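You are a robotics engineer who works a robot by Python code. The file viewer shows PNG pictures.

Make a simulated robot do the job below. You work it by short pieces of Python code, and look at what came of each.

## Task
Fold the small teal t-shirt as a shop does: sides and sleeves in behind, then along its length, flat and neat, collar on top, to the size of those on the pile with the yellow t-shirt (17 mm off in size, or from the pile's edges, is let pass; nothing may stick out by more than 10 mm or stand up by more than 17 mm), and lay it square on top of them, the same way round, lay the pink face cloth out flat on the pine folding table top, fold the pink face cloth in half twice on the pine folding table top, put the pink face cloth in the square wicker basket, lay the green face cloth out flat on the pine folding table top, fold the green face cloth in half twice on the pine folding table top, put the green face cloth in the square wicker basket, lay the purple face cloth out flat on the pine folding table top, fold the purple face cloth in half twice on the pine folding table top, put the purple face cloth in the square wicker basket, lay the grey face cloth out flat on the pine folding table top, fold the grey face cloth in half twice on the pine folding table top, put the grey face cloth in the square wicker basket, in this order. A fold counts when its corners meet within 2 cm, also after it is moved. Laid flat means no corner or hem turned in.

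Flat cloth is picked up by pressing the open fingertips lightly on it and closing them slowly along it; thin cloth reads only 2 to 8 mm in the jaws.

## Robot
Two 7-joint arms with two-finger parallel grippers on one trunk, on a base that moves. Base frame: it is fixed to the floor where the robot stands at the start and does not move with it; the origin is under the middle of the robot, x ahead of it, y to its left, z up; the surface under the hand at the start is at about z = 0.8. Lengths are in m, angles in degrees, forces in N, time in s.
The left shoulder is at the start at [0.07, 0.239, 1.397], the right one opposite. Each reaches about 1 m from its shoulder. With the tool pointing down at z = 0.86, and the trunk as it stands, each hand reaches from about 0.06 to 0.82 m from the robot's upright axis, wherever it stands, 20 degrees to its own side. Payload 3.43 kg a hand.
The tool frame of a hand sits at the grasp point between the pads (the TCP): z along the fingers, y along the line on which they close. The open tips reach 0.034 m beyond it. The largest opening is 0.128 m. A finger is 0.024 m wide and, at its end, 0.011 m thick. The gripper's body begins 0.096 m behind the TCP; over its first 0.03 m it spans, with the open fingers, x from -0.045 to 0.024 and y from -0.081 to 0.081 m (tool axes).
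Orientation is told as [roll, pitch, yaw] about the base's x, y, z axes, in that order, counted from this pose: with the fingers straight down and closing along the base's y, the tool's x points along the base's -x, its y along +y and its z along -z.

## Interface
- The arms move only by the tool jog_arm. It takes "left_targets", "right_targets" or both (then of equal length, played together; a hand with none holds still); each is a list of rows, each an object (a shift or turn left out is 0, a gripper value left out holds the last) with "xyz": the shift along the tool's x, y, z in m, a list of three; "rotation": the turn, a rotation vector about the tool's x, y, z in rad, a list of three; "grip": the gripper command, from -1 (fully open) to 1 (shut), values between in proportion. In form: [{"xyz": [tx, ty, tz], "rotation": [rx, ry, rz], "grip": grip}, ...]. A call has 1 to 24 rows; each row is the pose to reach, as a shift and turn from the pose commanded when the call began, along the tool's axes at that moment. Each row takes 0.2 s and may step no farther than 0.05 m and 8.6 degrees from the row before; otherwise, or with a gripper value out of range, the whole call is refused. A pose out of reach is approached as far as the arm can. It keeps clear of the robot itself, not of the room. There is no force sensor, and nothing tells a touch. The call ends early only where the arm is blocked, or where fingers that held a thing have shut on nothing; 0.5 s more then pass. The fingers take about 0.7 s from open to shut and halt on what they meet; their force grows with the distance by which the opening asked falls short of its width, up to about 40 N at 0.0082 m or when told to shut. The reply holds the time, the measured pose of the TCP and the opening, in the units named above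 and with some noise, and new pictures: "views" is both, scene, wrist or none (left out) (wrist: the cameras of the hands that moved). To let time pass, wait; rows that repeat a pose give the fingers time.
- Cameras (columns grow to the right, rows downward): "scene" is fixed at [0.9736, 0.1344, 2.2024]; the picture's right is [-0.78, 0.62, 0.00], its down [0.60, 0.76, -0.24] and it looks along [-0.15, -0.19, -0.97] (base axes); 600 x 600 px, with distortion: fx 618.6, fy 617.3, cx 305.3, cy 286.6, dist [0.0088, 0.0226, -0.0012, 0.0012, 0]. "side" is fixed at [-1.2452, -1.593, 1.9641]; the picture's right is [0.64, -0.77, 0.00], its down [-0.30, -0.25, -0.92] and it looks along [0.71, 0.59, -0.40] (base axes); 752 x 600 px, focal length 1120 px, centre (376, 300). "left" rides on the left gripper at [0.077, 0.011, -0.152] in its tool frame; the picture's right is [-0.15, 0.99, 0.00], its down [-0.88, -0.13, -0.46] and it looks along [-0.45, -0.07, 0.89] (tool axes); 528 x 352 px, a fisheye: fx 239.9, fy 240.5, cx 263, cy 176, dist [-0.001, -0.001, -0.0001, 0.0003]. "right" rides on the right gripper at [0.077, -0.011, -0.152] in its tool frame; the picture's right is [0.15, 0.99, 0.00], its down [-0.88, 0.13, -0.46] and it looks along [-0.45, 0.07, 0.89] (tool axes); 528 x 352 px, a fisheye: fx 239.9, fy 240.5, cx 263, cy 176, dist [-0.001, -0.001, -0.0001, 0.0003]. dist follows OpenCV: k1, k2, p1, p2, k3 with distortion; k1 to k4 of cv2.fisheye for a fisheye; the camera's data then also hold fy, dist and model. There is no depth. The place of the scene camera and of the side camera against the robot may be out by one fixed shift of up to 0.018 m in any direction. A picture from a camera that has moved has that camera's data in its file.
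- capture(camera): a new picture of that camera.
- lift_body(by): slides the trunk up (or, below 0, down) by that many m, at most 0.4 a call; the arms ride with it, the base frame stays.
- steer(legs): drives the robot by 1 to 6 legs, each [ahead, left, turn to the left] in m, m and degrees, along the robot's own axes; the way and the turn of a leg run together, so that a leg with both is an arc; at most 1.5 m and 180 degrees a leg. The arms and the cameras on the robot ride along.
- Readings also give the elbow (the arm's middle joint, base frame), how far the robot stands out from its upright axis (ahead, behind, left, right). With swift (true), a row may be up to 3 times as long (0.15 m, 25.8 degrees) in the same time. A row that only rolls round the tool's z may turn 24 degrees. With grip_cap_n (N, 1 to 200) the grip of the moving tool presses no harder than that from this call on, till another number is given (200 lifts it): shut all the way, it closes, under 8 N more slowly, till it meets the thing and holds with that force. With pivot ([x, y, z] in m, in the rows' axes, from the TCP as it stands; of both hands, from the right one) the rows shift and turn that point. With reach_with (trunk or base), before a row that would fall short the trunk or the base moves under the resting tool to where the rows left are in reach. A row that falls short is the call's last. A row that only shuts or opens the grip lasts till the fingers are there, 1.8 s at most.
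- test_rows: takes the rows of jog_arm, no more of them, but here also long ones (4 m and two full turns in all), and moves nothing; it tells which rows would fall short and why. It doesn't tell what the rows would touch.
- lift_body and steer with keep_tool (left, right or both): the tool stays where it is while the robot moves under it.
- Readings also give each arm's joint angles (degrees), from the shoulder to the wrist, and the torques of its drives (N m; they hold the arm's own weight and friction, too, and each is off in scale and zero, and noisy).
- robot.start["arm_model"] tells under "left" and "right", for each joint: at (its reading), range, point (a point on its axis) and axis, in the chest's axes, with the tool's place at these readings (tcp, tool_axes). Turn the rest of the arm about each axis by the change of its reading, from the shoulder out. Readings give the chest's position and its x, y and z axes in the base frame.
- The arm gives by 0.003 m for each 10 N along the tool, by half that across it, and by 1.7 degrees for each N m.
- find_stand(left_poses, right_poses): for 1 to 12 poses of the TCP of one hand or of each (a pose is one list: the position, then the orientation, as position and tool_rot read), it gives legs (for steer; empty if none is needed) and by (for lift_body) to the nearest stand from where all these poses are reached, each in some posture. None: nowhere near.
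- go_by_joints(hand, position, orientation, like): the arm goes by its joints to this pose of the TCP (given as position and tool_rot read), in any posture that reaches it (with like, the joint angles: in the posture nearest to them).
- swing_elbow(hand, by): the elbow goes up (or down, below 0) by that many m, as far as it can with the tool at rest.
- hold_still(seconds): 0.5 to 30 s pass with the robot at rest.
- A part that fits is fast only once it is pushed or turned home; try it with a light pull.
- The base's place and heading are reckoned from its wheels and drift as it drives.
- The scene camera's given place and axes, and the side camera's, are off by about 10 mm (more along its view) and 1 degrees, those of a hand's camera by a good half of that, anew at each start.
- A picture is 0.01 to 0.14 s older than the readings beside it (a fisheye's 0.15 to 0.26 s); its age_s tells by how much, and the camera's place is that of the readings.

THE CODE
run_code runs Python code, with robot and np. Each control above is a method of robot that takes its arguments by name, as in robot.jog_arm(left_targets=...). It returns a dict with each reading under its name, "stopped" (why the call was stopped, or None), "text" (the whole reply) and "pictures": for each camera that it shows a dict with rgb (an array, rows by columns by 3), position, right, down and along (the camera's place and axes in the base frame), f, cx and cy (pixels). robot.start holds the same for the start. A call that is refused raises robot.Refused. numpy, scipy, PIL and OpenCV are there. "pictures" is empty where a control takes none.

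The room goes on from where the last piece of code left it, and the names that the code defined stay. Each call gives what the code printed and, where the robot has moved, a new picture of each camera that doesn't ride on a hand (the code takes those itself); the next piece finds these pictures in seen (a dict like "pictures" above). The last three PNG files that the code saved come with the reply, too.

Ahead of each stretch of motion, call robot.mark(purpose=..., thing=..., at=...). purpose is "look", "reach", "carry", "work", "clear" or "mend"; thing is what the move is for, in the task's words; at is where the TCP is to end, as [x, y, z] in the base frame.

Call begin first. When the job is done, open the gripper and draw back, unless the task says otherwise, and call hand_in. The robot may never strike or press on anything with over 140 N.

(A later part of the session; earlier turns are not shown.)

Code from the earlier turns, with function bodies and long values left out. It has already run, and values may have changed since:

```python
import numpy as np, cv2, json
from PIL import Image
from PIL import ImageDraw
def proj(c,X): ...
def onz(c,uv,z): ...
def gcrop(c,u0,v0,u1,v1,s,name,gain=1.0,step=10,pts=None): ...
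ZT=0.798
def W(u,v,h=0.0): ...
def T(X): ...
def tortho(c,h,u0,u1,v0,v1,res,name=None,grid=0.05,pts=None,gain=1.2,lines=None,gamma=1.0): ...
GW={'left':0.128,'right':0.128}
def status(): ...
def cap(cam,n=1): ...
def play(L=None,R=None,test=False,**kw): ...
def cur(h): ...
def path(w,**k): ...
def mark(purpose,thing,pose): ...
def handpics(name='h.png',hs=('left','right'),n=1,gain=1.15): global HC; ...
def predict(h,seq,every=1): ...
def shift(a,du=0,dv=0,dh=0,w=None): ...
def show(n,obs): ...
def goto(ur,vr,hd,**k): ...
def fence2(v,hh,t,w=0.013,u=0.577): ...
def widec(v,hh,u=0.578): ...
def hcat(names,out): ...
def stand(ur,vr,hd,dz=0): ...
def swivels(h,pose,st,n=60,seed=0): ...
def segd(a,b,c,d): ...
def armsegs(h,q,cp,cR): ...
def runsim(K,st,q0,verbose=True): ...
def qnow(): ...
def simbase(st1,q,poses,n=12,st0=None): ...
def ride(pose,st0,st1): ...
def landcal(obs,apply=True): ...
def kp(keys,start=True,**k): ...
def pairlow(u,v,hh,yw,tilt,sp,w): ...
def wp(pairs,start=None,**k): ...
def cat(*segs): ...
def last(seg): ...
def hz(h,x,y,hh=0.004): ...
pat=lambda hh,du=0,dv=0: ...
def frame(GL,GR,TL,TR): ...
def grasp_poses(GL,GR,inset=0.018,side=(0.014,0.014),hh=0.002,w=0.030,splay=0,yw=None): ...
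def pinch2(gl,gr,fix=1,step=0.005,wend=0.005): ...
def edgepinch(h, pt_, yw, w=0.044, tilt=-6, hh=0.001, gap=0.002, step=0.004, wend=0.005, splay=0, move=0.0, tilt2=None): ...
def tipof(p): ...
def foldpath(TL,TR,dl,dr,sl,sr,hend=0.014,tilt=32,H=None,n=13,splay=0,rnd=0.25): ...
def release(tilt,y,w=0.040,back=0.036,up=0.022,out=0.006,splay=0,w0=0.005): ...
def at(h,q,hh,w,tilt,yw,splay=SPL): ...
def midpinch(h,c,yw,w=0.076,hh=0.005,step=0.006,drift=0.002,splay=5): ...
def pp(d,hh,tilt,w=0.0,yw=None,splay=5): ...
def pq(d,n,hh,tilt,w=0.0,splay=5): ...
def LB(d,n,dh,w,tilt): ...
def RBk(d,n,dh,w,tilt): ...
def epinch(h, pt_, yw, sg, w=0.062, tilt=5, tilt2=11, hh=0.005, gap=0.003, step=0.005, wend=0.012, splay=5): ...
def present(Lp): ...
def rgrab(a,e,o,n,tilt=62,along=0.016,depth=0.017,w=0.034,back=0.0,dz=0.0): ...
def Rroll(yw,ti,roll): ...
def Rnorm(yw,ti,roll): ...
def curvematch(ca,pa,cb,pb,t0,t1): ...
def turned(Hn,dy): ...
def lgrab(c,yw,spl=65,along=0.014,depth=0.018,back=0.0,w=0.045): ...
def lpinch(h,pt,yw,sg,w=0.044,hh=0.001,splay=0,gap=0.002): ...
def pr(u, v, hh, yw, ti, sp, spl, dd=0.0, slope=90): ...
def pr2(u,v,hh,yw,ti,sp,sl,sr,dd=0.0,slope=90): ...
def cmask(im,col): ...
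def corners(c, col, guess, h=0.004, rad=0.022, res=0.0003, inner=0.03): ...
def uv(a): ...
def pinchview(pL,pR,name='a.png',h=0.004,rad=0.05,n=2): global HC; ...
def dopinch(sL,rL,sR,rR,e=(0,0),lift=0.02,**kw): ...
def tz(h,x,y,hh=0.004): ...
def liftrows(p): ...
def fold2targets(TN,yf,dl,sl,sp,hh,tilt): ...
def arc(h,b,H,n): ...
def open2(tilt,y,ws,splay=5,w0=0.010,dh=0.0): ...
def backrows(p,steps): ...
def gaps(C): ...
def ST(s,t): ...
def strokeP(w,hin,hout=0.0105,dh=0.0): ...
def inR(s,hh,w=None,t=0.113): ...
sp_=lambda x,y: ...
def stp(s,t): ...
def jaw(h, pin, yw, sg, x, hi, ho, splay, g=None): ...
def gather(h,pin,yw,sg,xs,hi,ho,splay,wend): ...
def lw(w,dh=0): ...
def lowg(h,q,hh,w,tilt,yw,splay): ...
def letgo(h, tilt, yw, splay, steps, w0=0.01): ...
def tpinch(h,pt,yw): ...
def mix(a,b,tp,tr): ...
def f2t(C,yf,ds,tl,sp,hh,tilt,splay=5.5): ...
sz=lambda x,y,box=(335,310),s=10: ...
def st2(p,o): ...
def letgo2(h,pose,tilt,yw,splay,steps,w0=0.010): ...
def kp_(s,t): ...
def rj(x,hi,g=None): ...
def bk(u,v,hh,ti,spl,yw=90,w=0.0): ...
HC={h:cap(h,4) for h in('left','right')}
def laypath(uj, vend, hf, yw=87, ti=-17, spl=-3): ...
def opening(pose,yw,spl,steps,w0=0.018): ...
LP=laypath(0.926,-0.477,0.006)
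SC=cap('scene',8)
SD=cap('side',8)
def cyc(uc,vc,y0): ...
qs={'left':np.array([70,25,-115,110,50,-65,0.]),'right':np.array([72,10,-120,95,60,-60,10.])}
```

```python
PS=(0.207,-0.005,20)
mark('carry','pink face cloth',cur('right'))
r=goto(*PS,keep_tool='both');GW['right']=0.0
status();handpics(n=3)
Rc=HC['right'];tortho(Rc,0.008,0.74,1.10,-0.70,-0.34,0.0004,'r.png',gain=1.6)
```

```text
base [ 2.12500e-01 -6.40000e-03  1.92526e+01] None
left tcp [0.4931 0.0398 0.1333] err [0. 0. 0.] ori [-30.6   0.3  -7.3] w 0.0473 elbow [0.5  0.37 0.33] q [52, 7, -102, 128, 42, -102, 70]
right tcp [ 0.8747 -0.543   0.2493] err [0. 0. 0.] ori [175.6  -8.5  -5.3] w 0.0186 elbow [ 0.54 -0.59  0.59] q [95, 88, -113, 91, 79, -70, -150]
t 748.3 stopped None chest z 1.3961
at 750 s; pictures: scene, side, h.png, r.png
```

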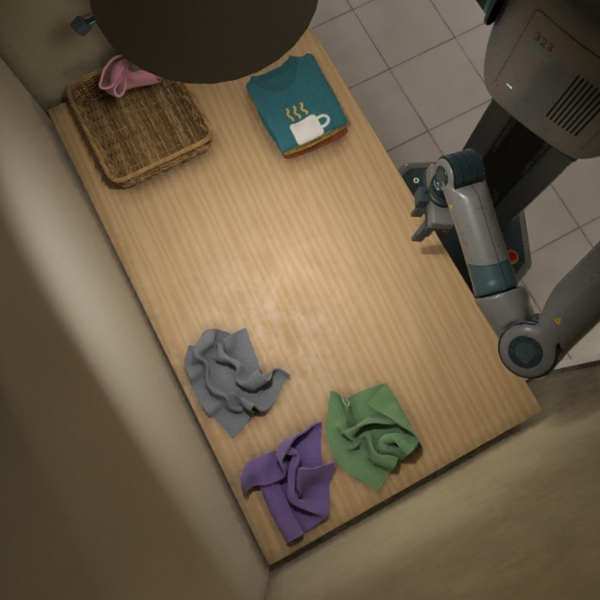

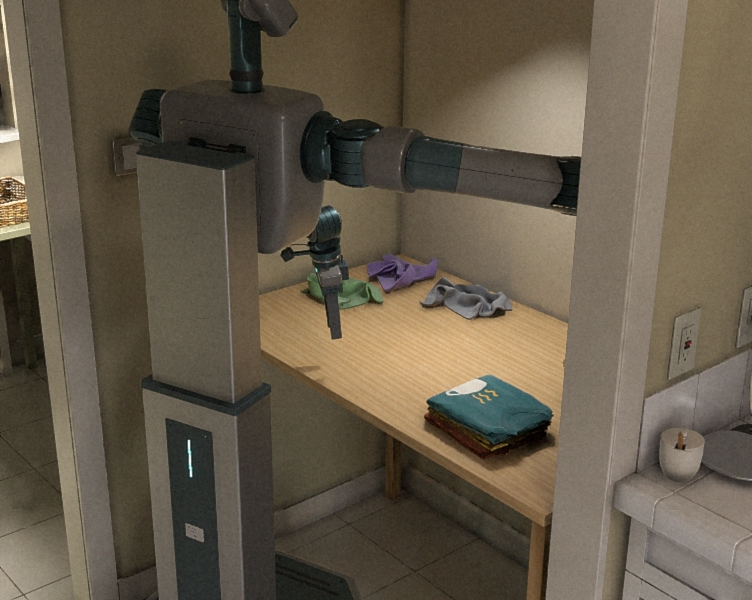

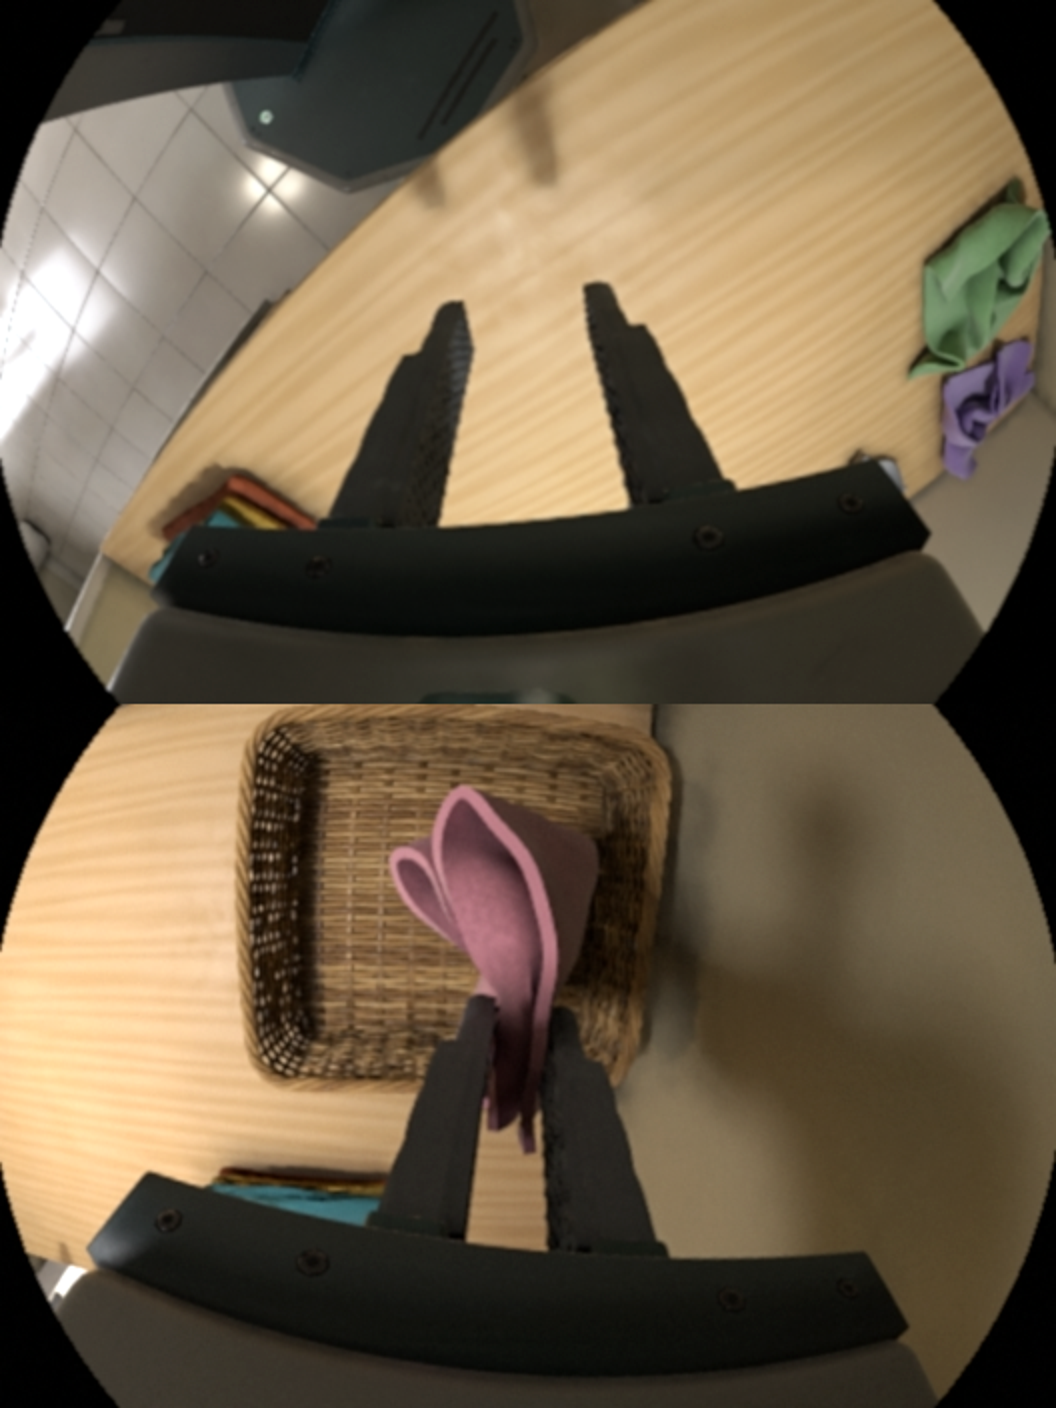

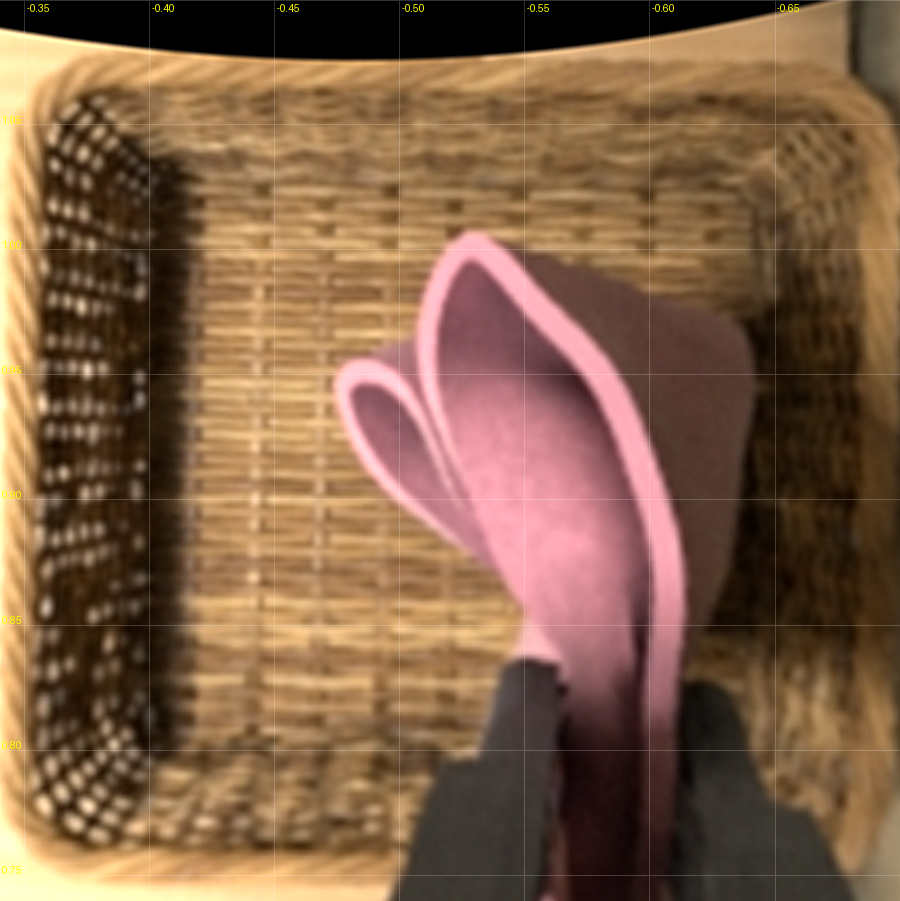

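```python
LP=laypath(0.922,-0.481,0.006,yw=88)
R=path([cur('right')]+LP,step=0.018);predict('right',R)
mark('carry','pink face cloth',R[-1])
r=play(None,R);status();handpics(hs=('right',),n=3,gain=1.5);SC=cap('scene',4);gcrop(SC,60,45,220,195,7,'s.png',1.8,10)
```

```text
right elbow v range -0.59 -0.48 h min 0.52 end [ 0.68 -0.48  0.52] q [75, 61, -122, 70, 79, -52, -138] res 0.0001
left tcp [0.4934 0.0407 0.1333] err [0.3 0.9 0. ] ori [-30.5   0.3  -7.4] w 0.0473 elbow [0.5  0.37 0.33] q [52, 7, -102, 128, 42, -102, 70]
right tcp [ 0.9209 -0.4708  0.061 ] err [0.3 0.2 1.5] ori [178.8 -17.6  -2.6] w 0.0174 elbow [ 0.68 -0.48  0.52] q [74, 62, -121, 72, 77, -53, -137]
t 752.9 stopped None chest z 1.3969
at 753 s; pictures: scene, side, h.png, s.png
```

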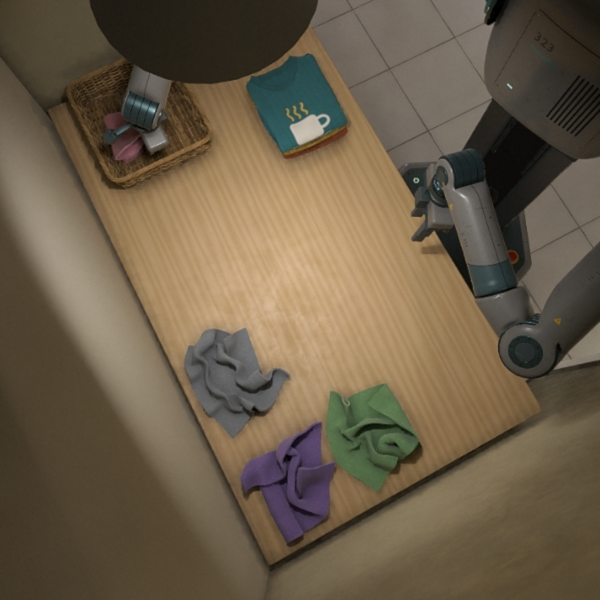

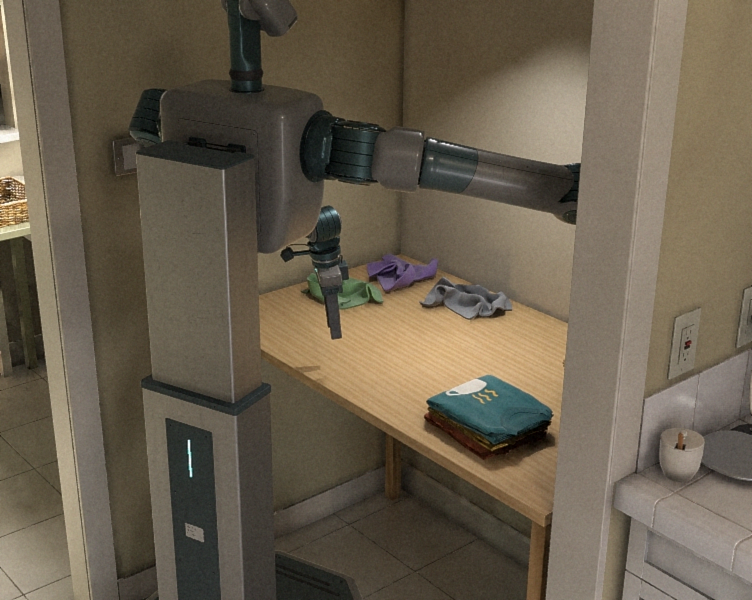

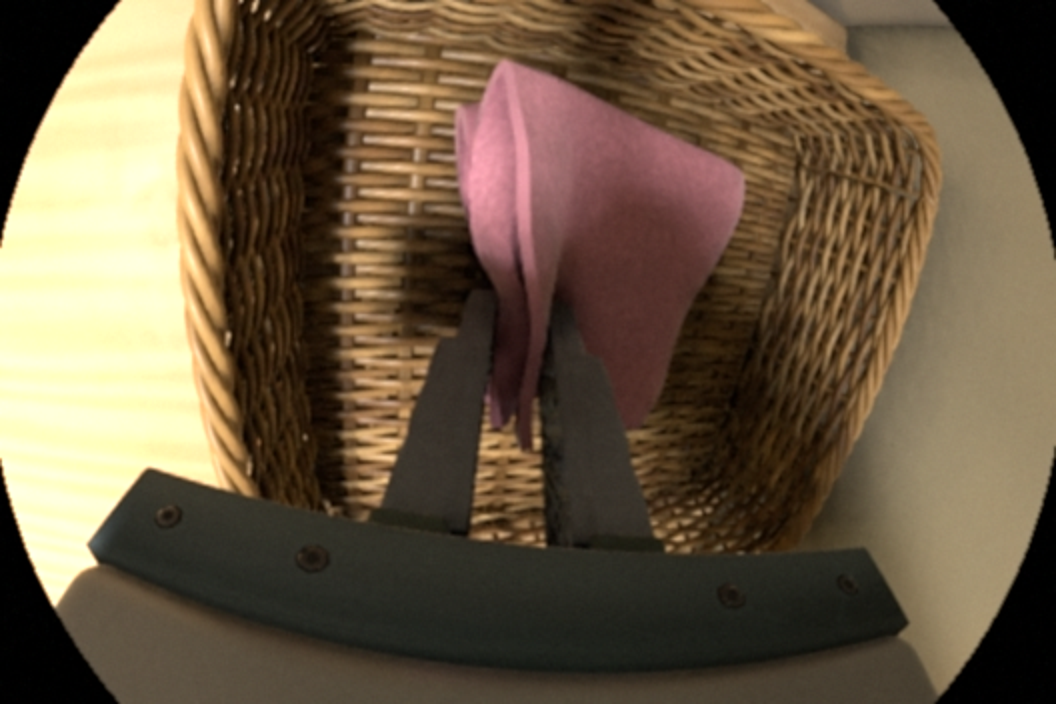

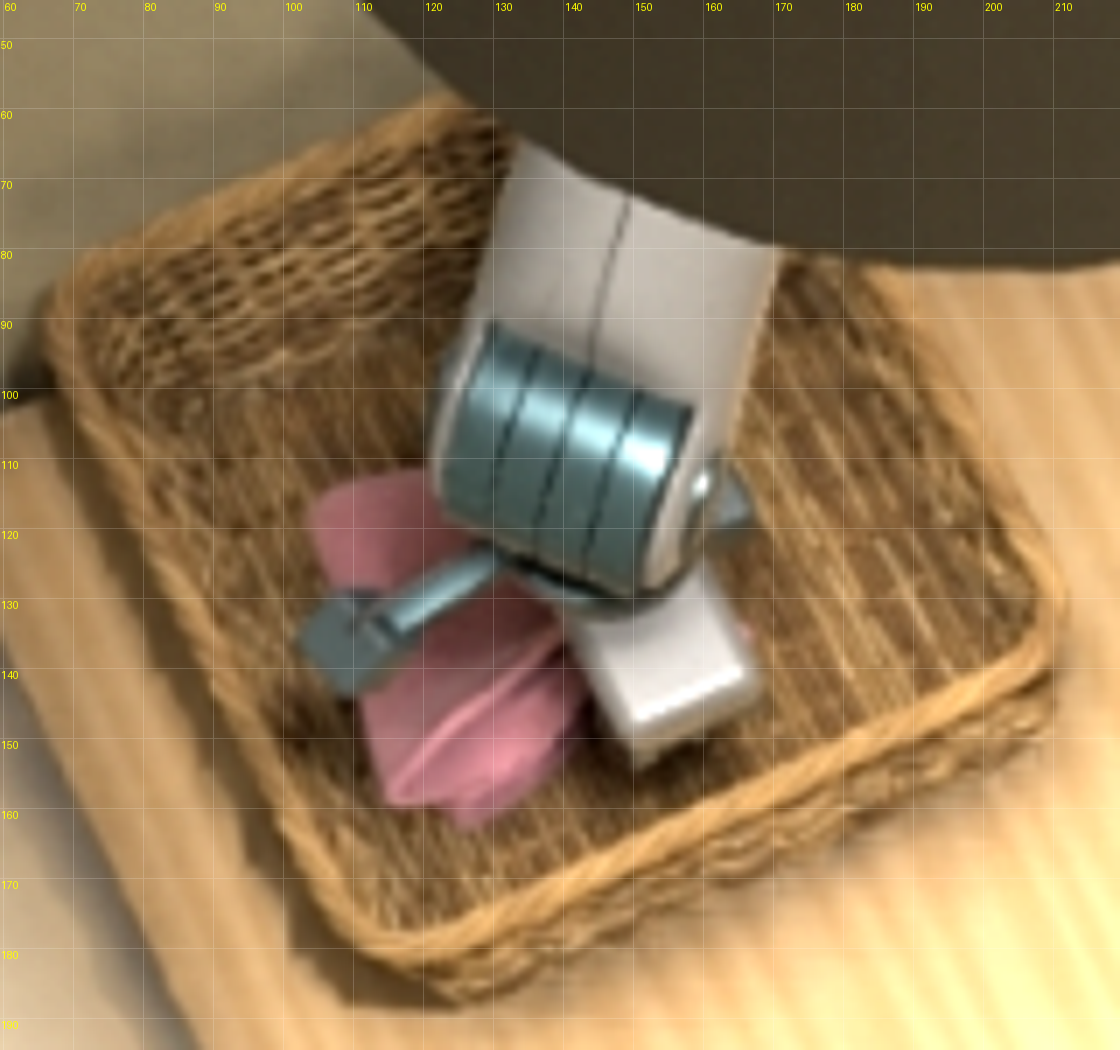

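```python
OP=opening(LP[-1],88,-3,[(0,0.001,0.028,-15),(0,0.003,0.040,-12),(0.002,0.008,0.050,-8),(0.005,0.018,0.052,-6),(0.008,0.036,0.052,-5),(0.012,0.052,0.052,-4)])
predict('right',OP)
mark('clear','pink face cloth',OP[-1])
r=play(None,OP);status();handpics(hs=('right',),n=4,gain=1.5);RA=HC['right'];SC=cap('scene',4);gcrop(SC,60,45,220,195,7,'s.png',1.8,10)
```

```text
right elbow v range -0.52 -0.48 h min 0.52 end [ 0.65 -0.52  0.55] q [78, 69, -115, 75, 89, -53, -149] res 0.0
left tcp [0.4937 0.0406 0.1332] err [ 0.6  0.7 -0.1] ori [-30.6   0.3  -7.3] w 0.0473 elbow [0.5  0.37 0.33] q [52, 7, -102, 128, 42, -102, 70]
right tcp [ 0.9216 -0.4495  0.1135] err [ 0.3 -0.2 -0.2] ori [178.2  -3.9  -2.9] w 0.0525 elbow [ 0.65 -0.52  0.55] q [79, 70, -116, 77, 89, -53, -149]
t 754.9 stopped None chest z 1.3958
at 755 s; pictures: scene, side, h.png, s.png
```

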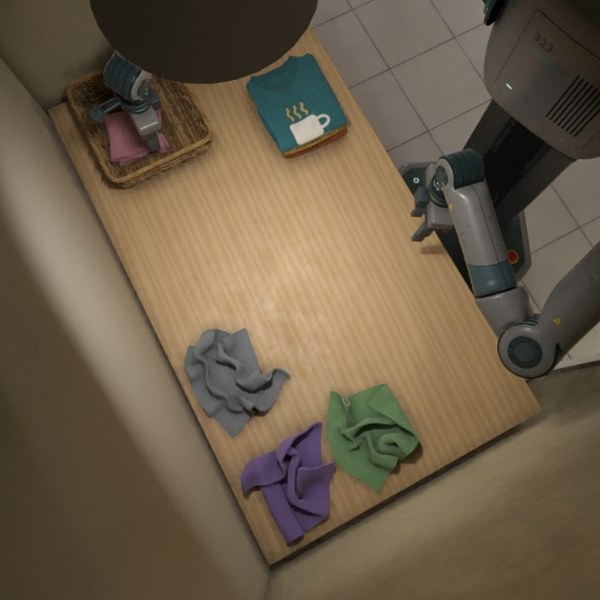

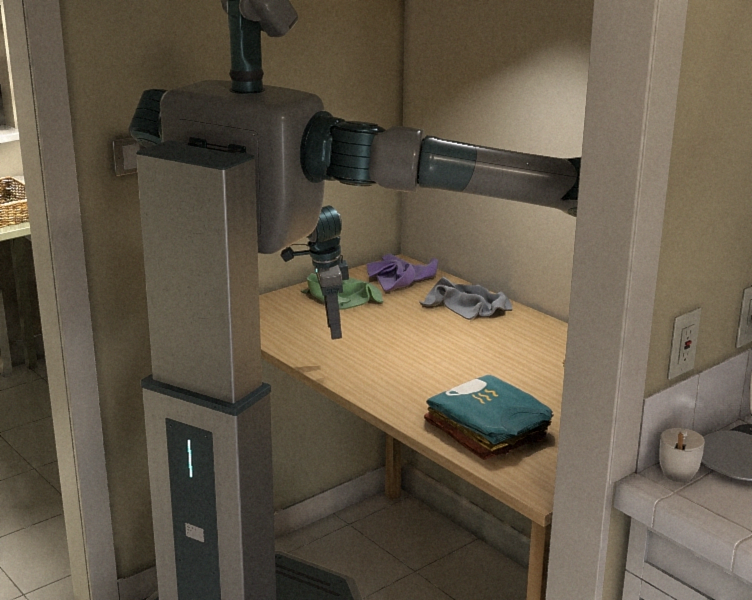

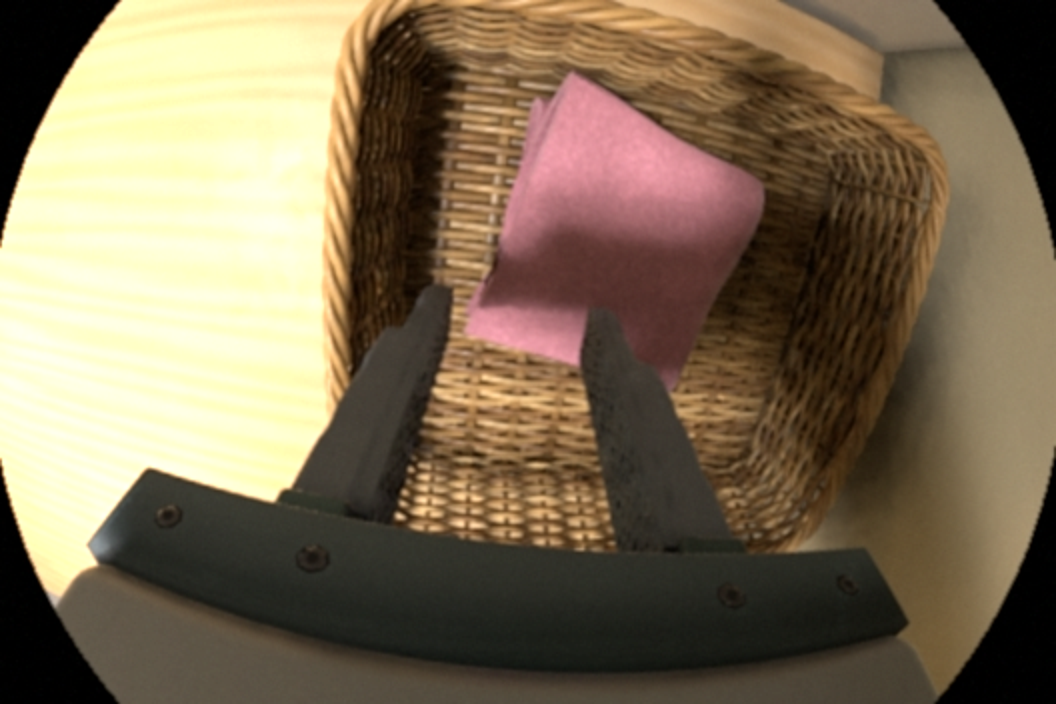

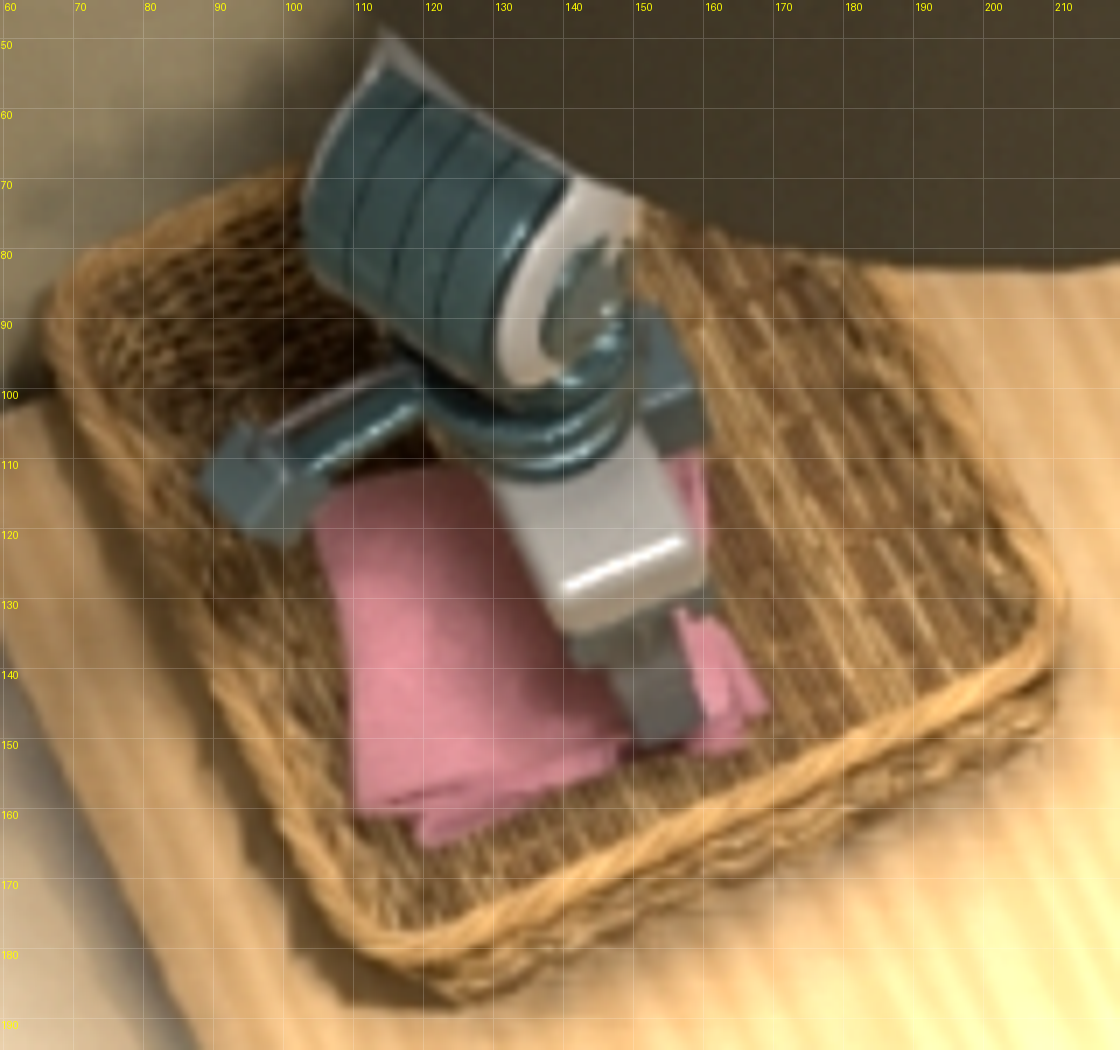

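```python
gcrop(RA,220,120,280,180,16,'r.png',1.7,10);SC=cap('scene',10);gcrop(SC,148,128,178,158,32,'s.png',1.8,5)
```

```text
at 755 s; pictures: r.png, s.png
```

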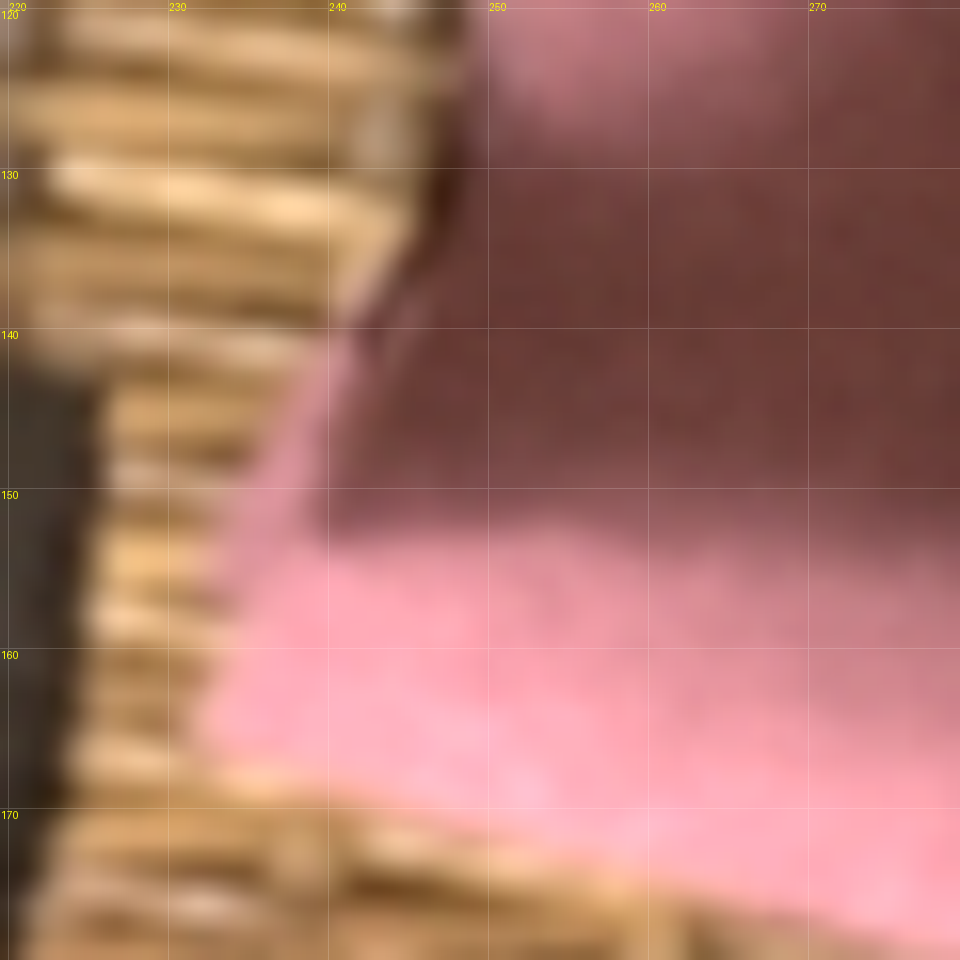

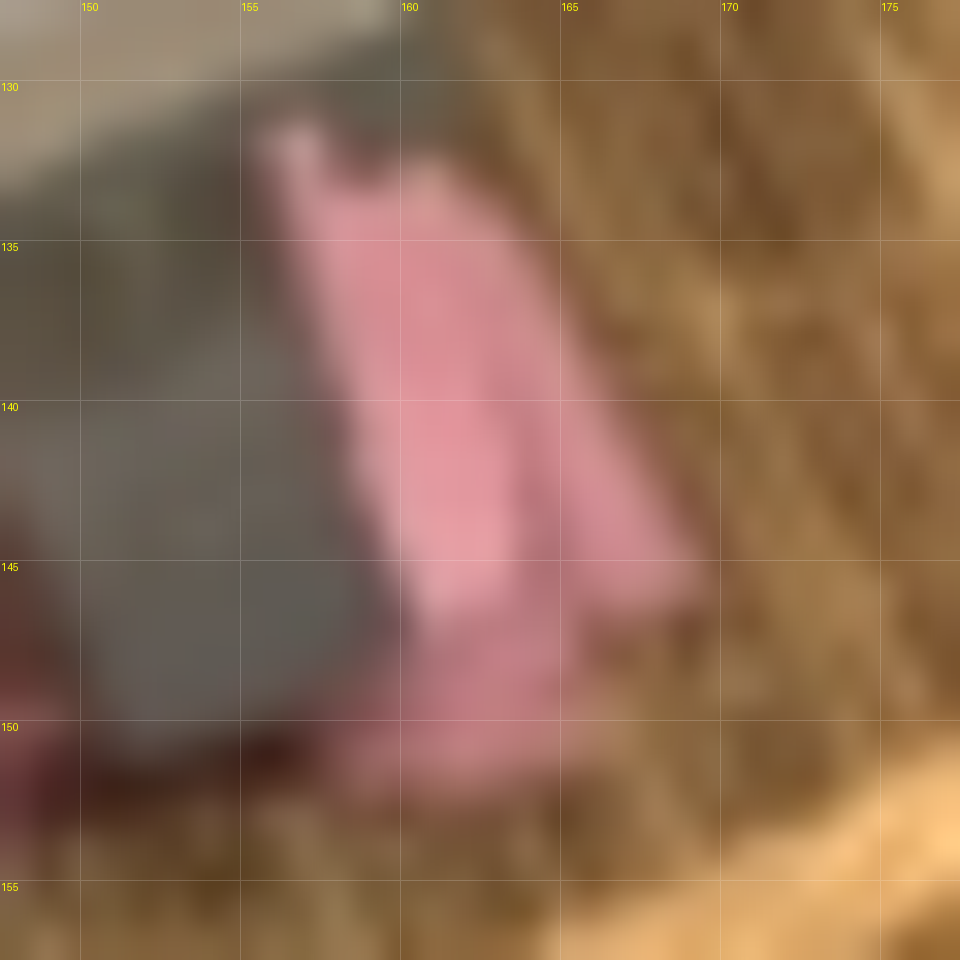

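```python
def onT(c,px,hh): return T(onz(c,px,ZT+hh)[0])
for h2,h3,h4 in[(0.019,0.024,0.033),(0.015,0.021,0.028)]:
    Cs={'k1':onT(SC,(169.5,145.7),0.008),'k2':onT(SC,(166,151.3),h2),'k3':onT(SC,(165.3,147.8),h3),'k4':onT(SC,(163.5,146.3),h4)}
    print({k:v.round(4).tolist() for k,v in Cs.items()});gaps(Cs)
    print('hand cam',onT(RA,(231.5,157),h2).round(4),onT(RA,(231,166),h4).round(4))
```

```text
{'k1': [0.8943, -0.4398, 0.008], 'k2': [0.9083, -0.4246, 0.019], 'k3': [0.906, -0.431, 0.024], 'k4': [0.9083, -0.4317, 0.033]}
k1 k2 xy 20.7 3d 23.5 | k1 k3 xy 14.7 3d 21.7 | k1 k4 xy 16.2 3d 29.8 | k2 k3 xy 6.8 3d 8.5 | k2 k4 xy 7.2 3d 15.7 | k3 k4 xy 2.4 3d 9.3 | 
hand cam [ 0.9027 -0.432   0.019 ] [ 0.8983 -0.4324  0.033 ]
{'k1': [0.8943, -0.4398, 0.008], 'k2': [0.9083, -0.4267, 0.015], 'k3': [0.906, -0.4326, 0.021], 'k4': [0.9082, -0.4344, 0.028]}
k1 k2 xy 19.2 3d 20.4 | k1 k3 xy 13.7 3d 18.9 | k1 k4 xy 15.0 3d 25.0 | k2 k3 xy 6.3 3d 8.7 | k2 k4 xy 7.7 3d 15.1 | k3 k4 xy 2.9 3d 7.6 | 
hand cam [ 0.9012 -0.432   0.015 ] [ 0.8962 -0.4324  0.028 ]
at 755 s; pictures: none, as the robot has not moved
```

```python
lk=at('right',(0.853,-0.372),0.112,0.044,0,35,0)
R=path([cur('right'),shift(mix(cur('right'),lk,0.25,0.3),dh=0.032),lk],step=0.035,ang=7.8);print(len(R),[tipof(p).round(3) for p in R]);predict('right',R)
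mark('clear','pink face cloth',lk)
r=play(None,R);handpics(hs=('right',),n=6,gain=1.3);RB=HC['right'];print(T(RB['position']))
px=proj(RB,W(0.897,-0.435,0.015))[0];print(px);x,y=px.astype(int);gcrop(RB,x-35,y-35,x+35,y+35,14,'r.png',1.6,5)
SC=cap('scene',10);gcrop(SC,148,128,178,158,32,'s.png',1.8,5)
```

```text
8 [array([ 0.919, -0.447,  0.089]), array([ 0.91 , -0.437,  0.106]), array([ 0.9  , -0.426,  0.114]), array([ 0.89 , -0.415,  0.116]), array([ 0.879, -0.403,  0.116]), array([ 0.869, -0.39 ,  0.114]), array([ 0.858, -0.378,  0.113]), array([ 0.853, -0.372,  0.112])]
right elbow v range -0.54 -0.52 h min 0.55 end [ 0.63 -0.54  0.56] q [83, 74, -116, 96, 84, -58, -82] res 0.0001
[ 0.90372973 -0.43011863  0.28671044]
[268.63727289  63.27223629]
at 757 s; pictures: scene, side, h.png, r.png, s.png
```

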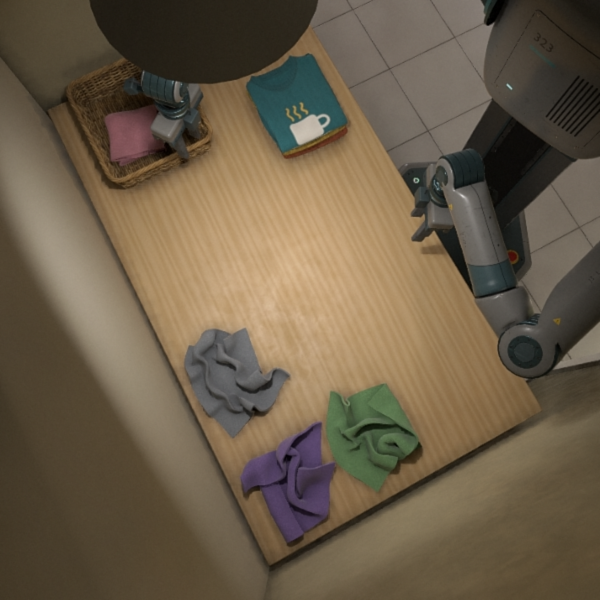

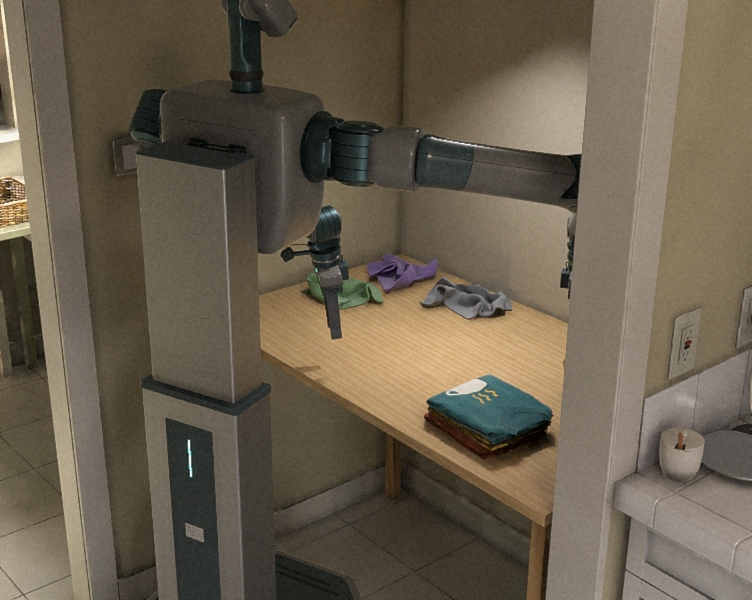

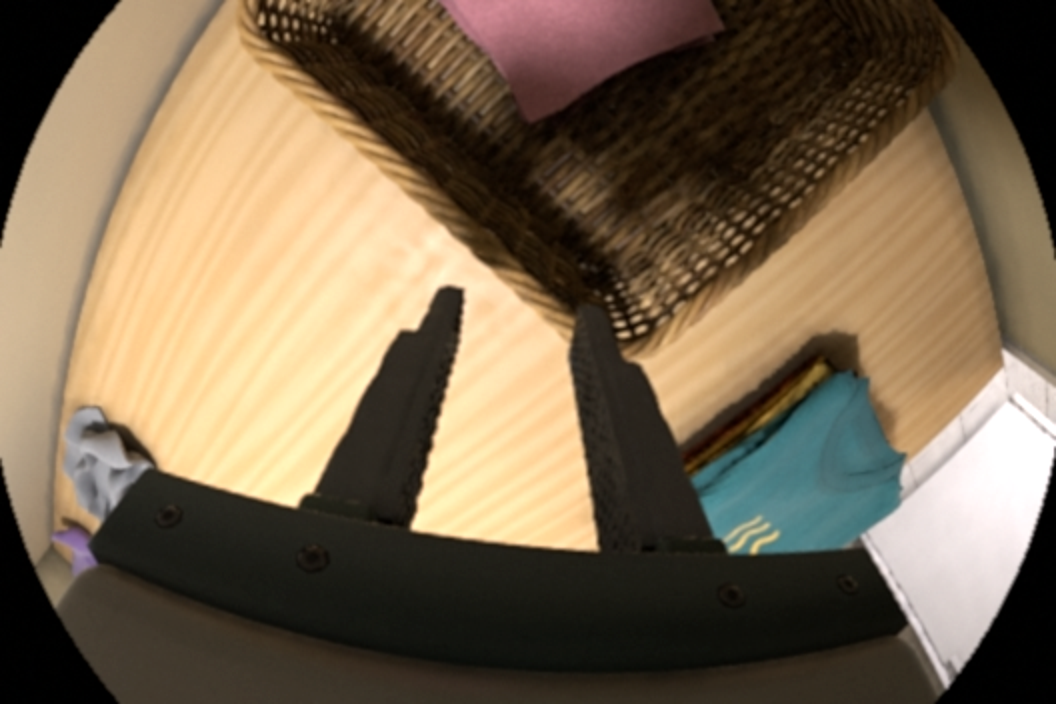

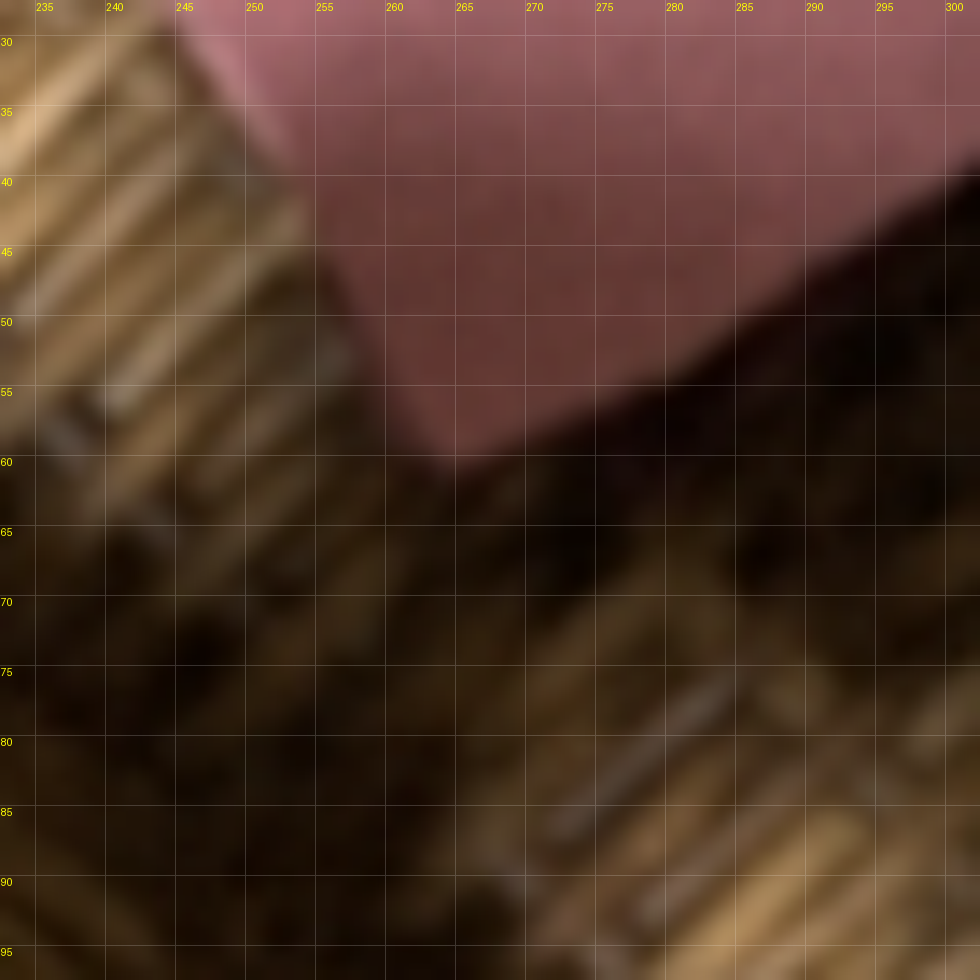

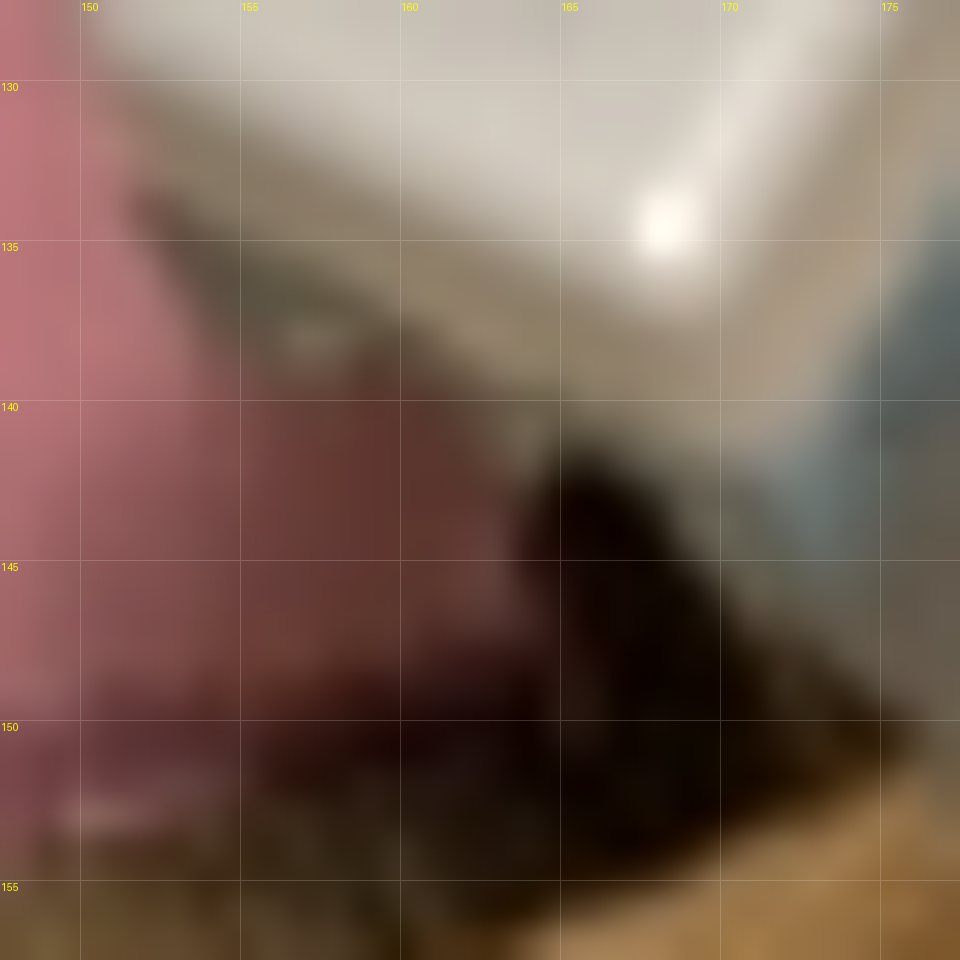

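```python
def favg(cam,n):
    c=cap(cam,1);acc=np.mean([robot.capture(camera=cam)['pictures'][cam]['rgb'].astype(float) for _ in range(n)],0);c=dict(c);c['f32']=acc;return c
RB=favg('right',24)
def enh(c,x0,y0,x1,y1,s,name,mx=60,gam=0.7):
    a=c['f32'][y0:y1,x0:x1];g=np.clip(a/mx,0,1)**gam*255
    red=(a[...,0]+a[...,2]-2*a[...,1]);red=np.clip((red+3)/16,0,1)*255
    im=np.hstack([g,np.repeat(red[...,None],3,2)]).astype(np.uint8)
    I=Image.fromarray(im).resize((im.shape[1]*s,im.shape[0]*s),Image.BICUBIC).convert('RGBA');ov=Image.new('RGBA',I.size,(0,0,0,0));D=ImageDraw.Draw(ov)
    for k in(0,1):
        for u in range(-(-x0//5)*5,x1,5): x=(u-x0+0.5+k*(x1-x0))*s;D.line([(x,0),(x,I.size[1])],fill=(0,255,255,40));D.text((x+1,1),str(u),fill=(255,255,0,255))
    for v in range(-(-y0//5)*5,y1,5): y=(v-y0+0.5)*s;D.line([(0,y),(I.size[0],y)],fill=(0,255,255,40));D.text((1,y+1),str(v),fill=(255,255,0,255))
    Image.alpha_composite(I,ov).convert('RGB').save(name)
enh(RB,248,35,298,85,14,'r.png')
```

```text
at 757 s; pictures: r.png
```

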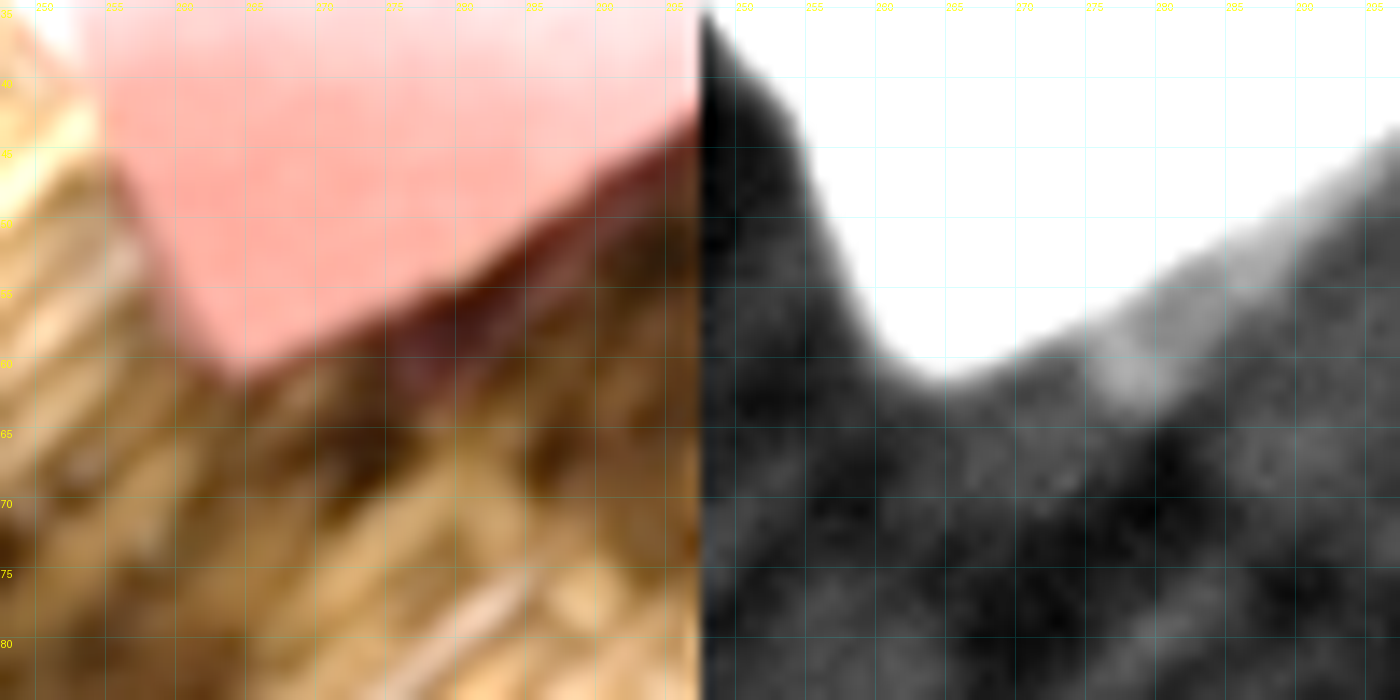

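```python
Cs={'k1':onT(RB,(278,65),0.008),'k2':onT(RB,(260.3,59.3),0.018),'k4':onT(RB,(264,61.7),0.032)}
print({k:v.round(4).tolist() for k,v in Cs.items()});gaps(Cs)
show('k2',[(RB,(260.3,59.3)),(RA,(231.5,157))]);show('k4',[(RB,(264,61.7)),(RA,(231,166))])
```

```text
{'k1': [0.8879, -0.4411, 0.008], 'k2': [0.9066, -0.4319, 0.018], 'k4': [0.902, -0.4326, 0.032]}
k1 k2 xy 20.8 3d 23.1 | k1 k4 xy 16.4 3d 29.1 | k2 k4 xy 4.7 3d 14.8 | 
k2 [ 0.9065 -0.432   0.0291] [0.0002 0.0002]
k4 [ 0.9021 -0.4325  0.0422] [0. 0.]
at 757 s; pictures: none, as the robot has not moved
```

```python
def ncc(a,b): a=a-a.mean();b=b-b.mean();return (a*b).sum()/np.sqrt((a*a).sum()*(b*b).sum())
from scipy.ndimage import gaussian_filter as gf
def hp_(im): g=im.astype(float).mean(2);return (gf(g,1.5)-gf(g,10))/(gf(g,10)+5)
for hh in np.arange(0.0,0.03,0.003):
    a=hp_(tortho(RA,hh,0.82,0.875,-0.52,-0.43,0.0005));b=hp_(tortho(Rc,hh,0.82,0.875,-0.52,-0.43,0.0005))
    a2=hp_(tortho(RA,hh,0.93,1.0,-0.435,-0.41,0.0005));b2=hp_(tortho(RB,hh,0.93,1.0,-0.435,-0.41,0.0005))
    print(round(hh,3),round(ncc(a,b),3),round(ncc(a2,b2),3))
tortho(RB,0.02,0.85,0.99,-0.60,-0.39,0.0002,'r.png',grid=0.01,gain=3.0,gamma=0.7)
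tortho(RA,0.03,0.85,1.05,-0.60,-0.39,0.00025,'a.png',grid=0.01,gain=1.5)
```

```text
0.0 0.353 0.62
0.003 0.572 0.706
0.006 0.626 0.576
0.009 0.484 0.393
0.012 0.222 0.319
0.015 -0.03 0.327
0.018 -0.202 0.286
0.021 -0.279 0.186
0.024 -0.272 0.182
0.027 -0.179 0.374
at 757 s; pictures: r.png, a.png
```

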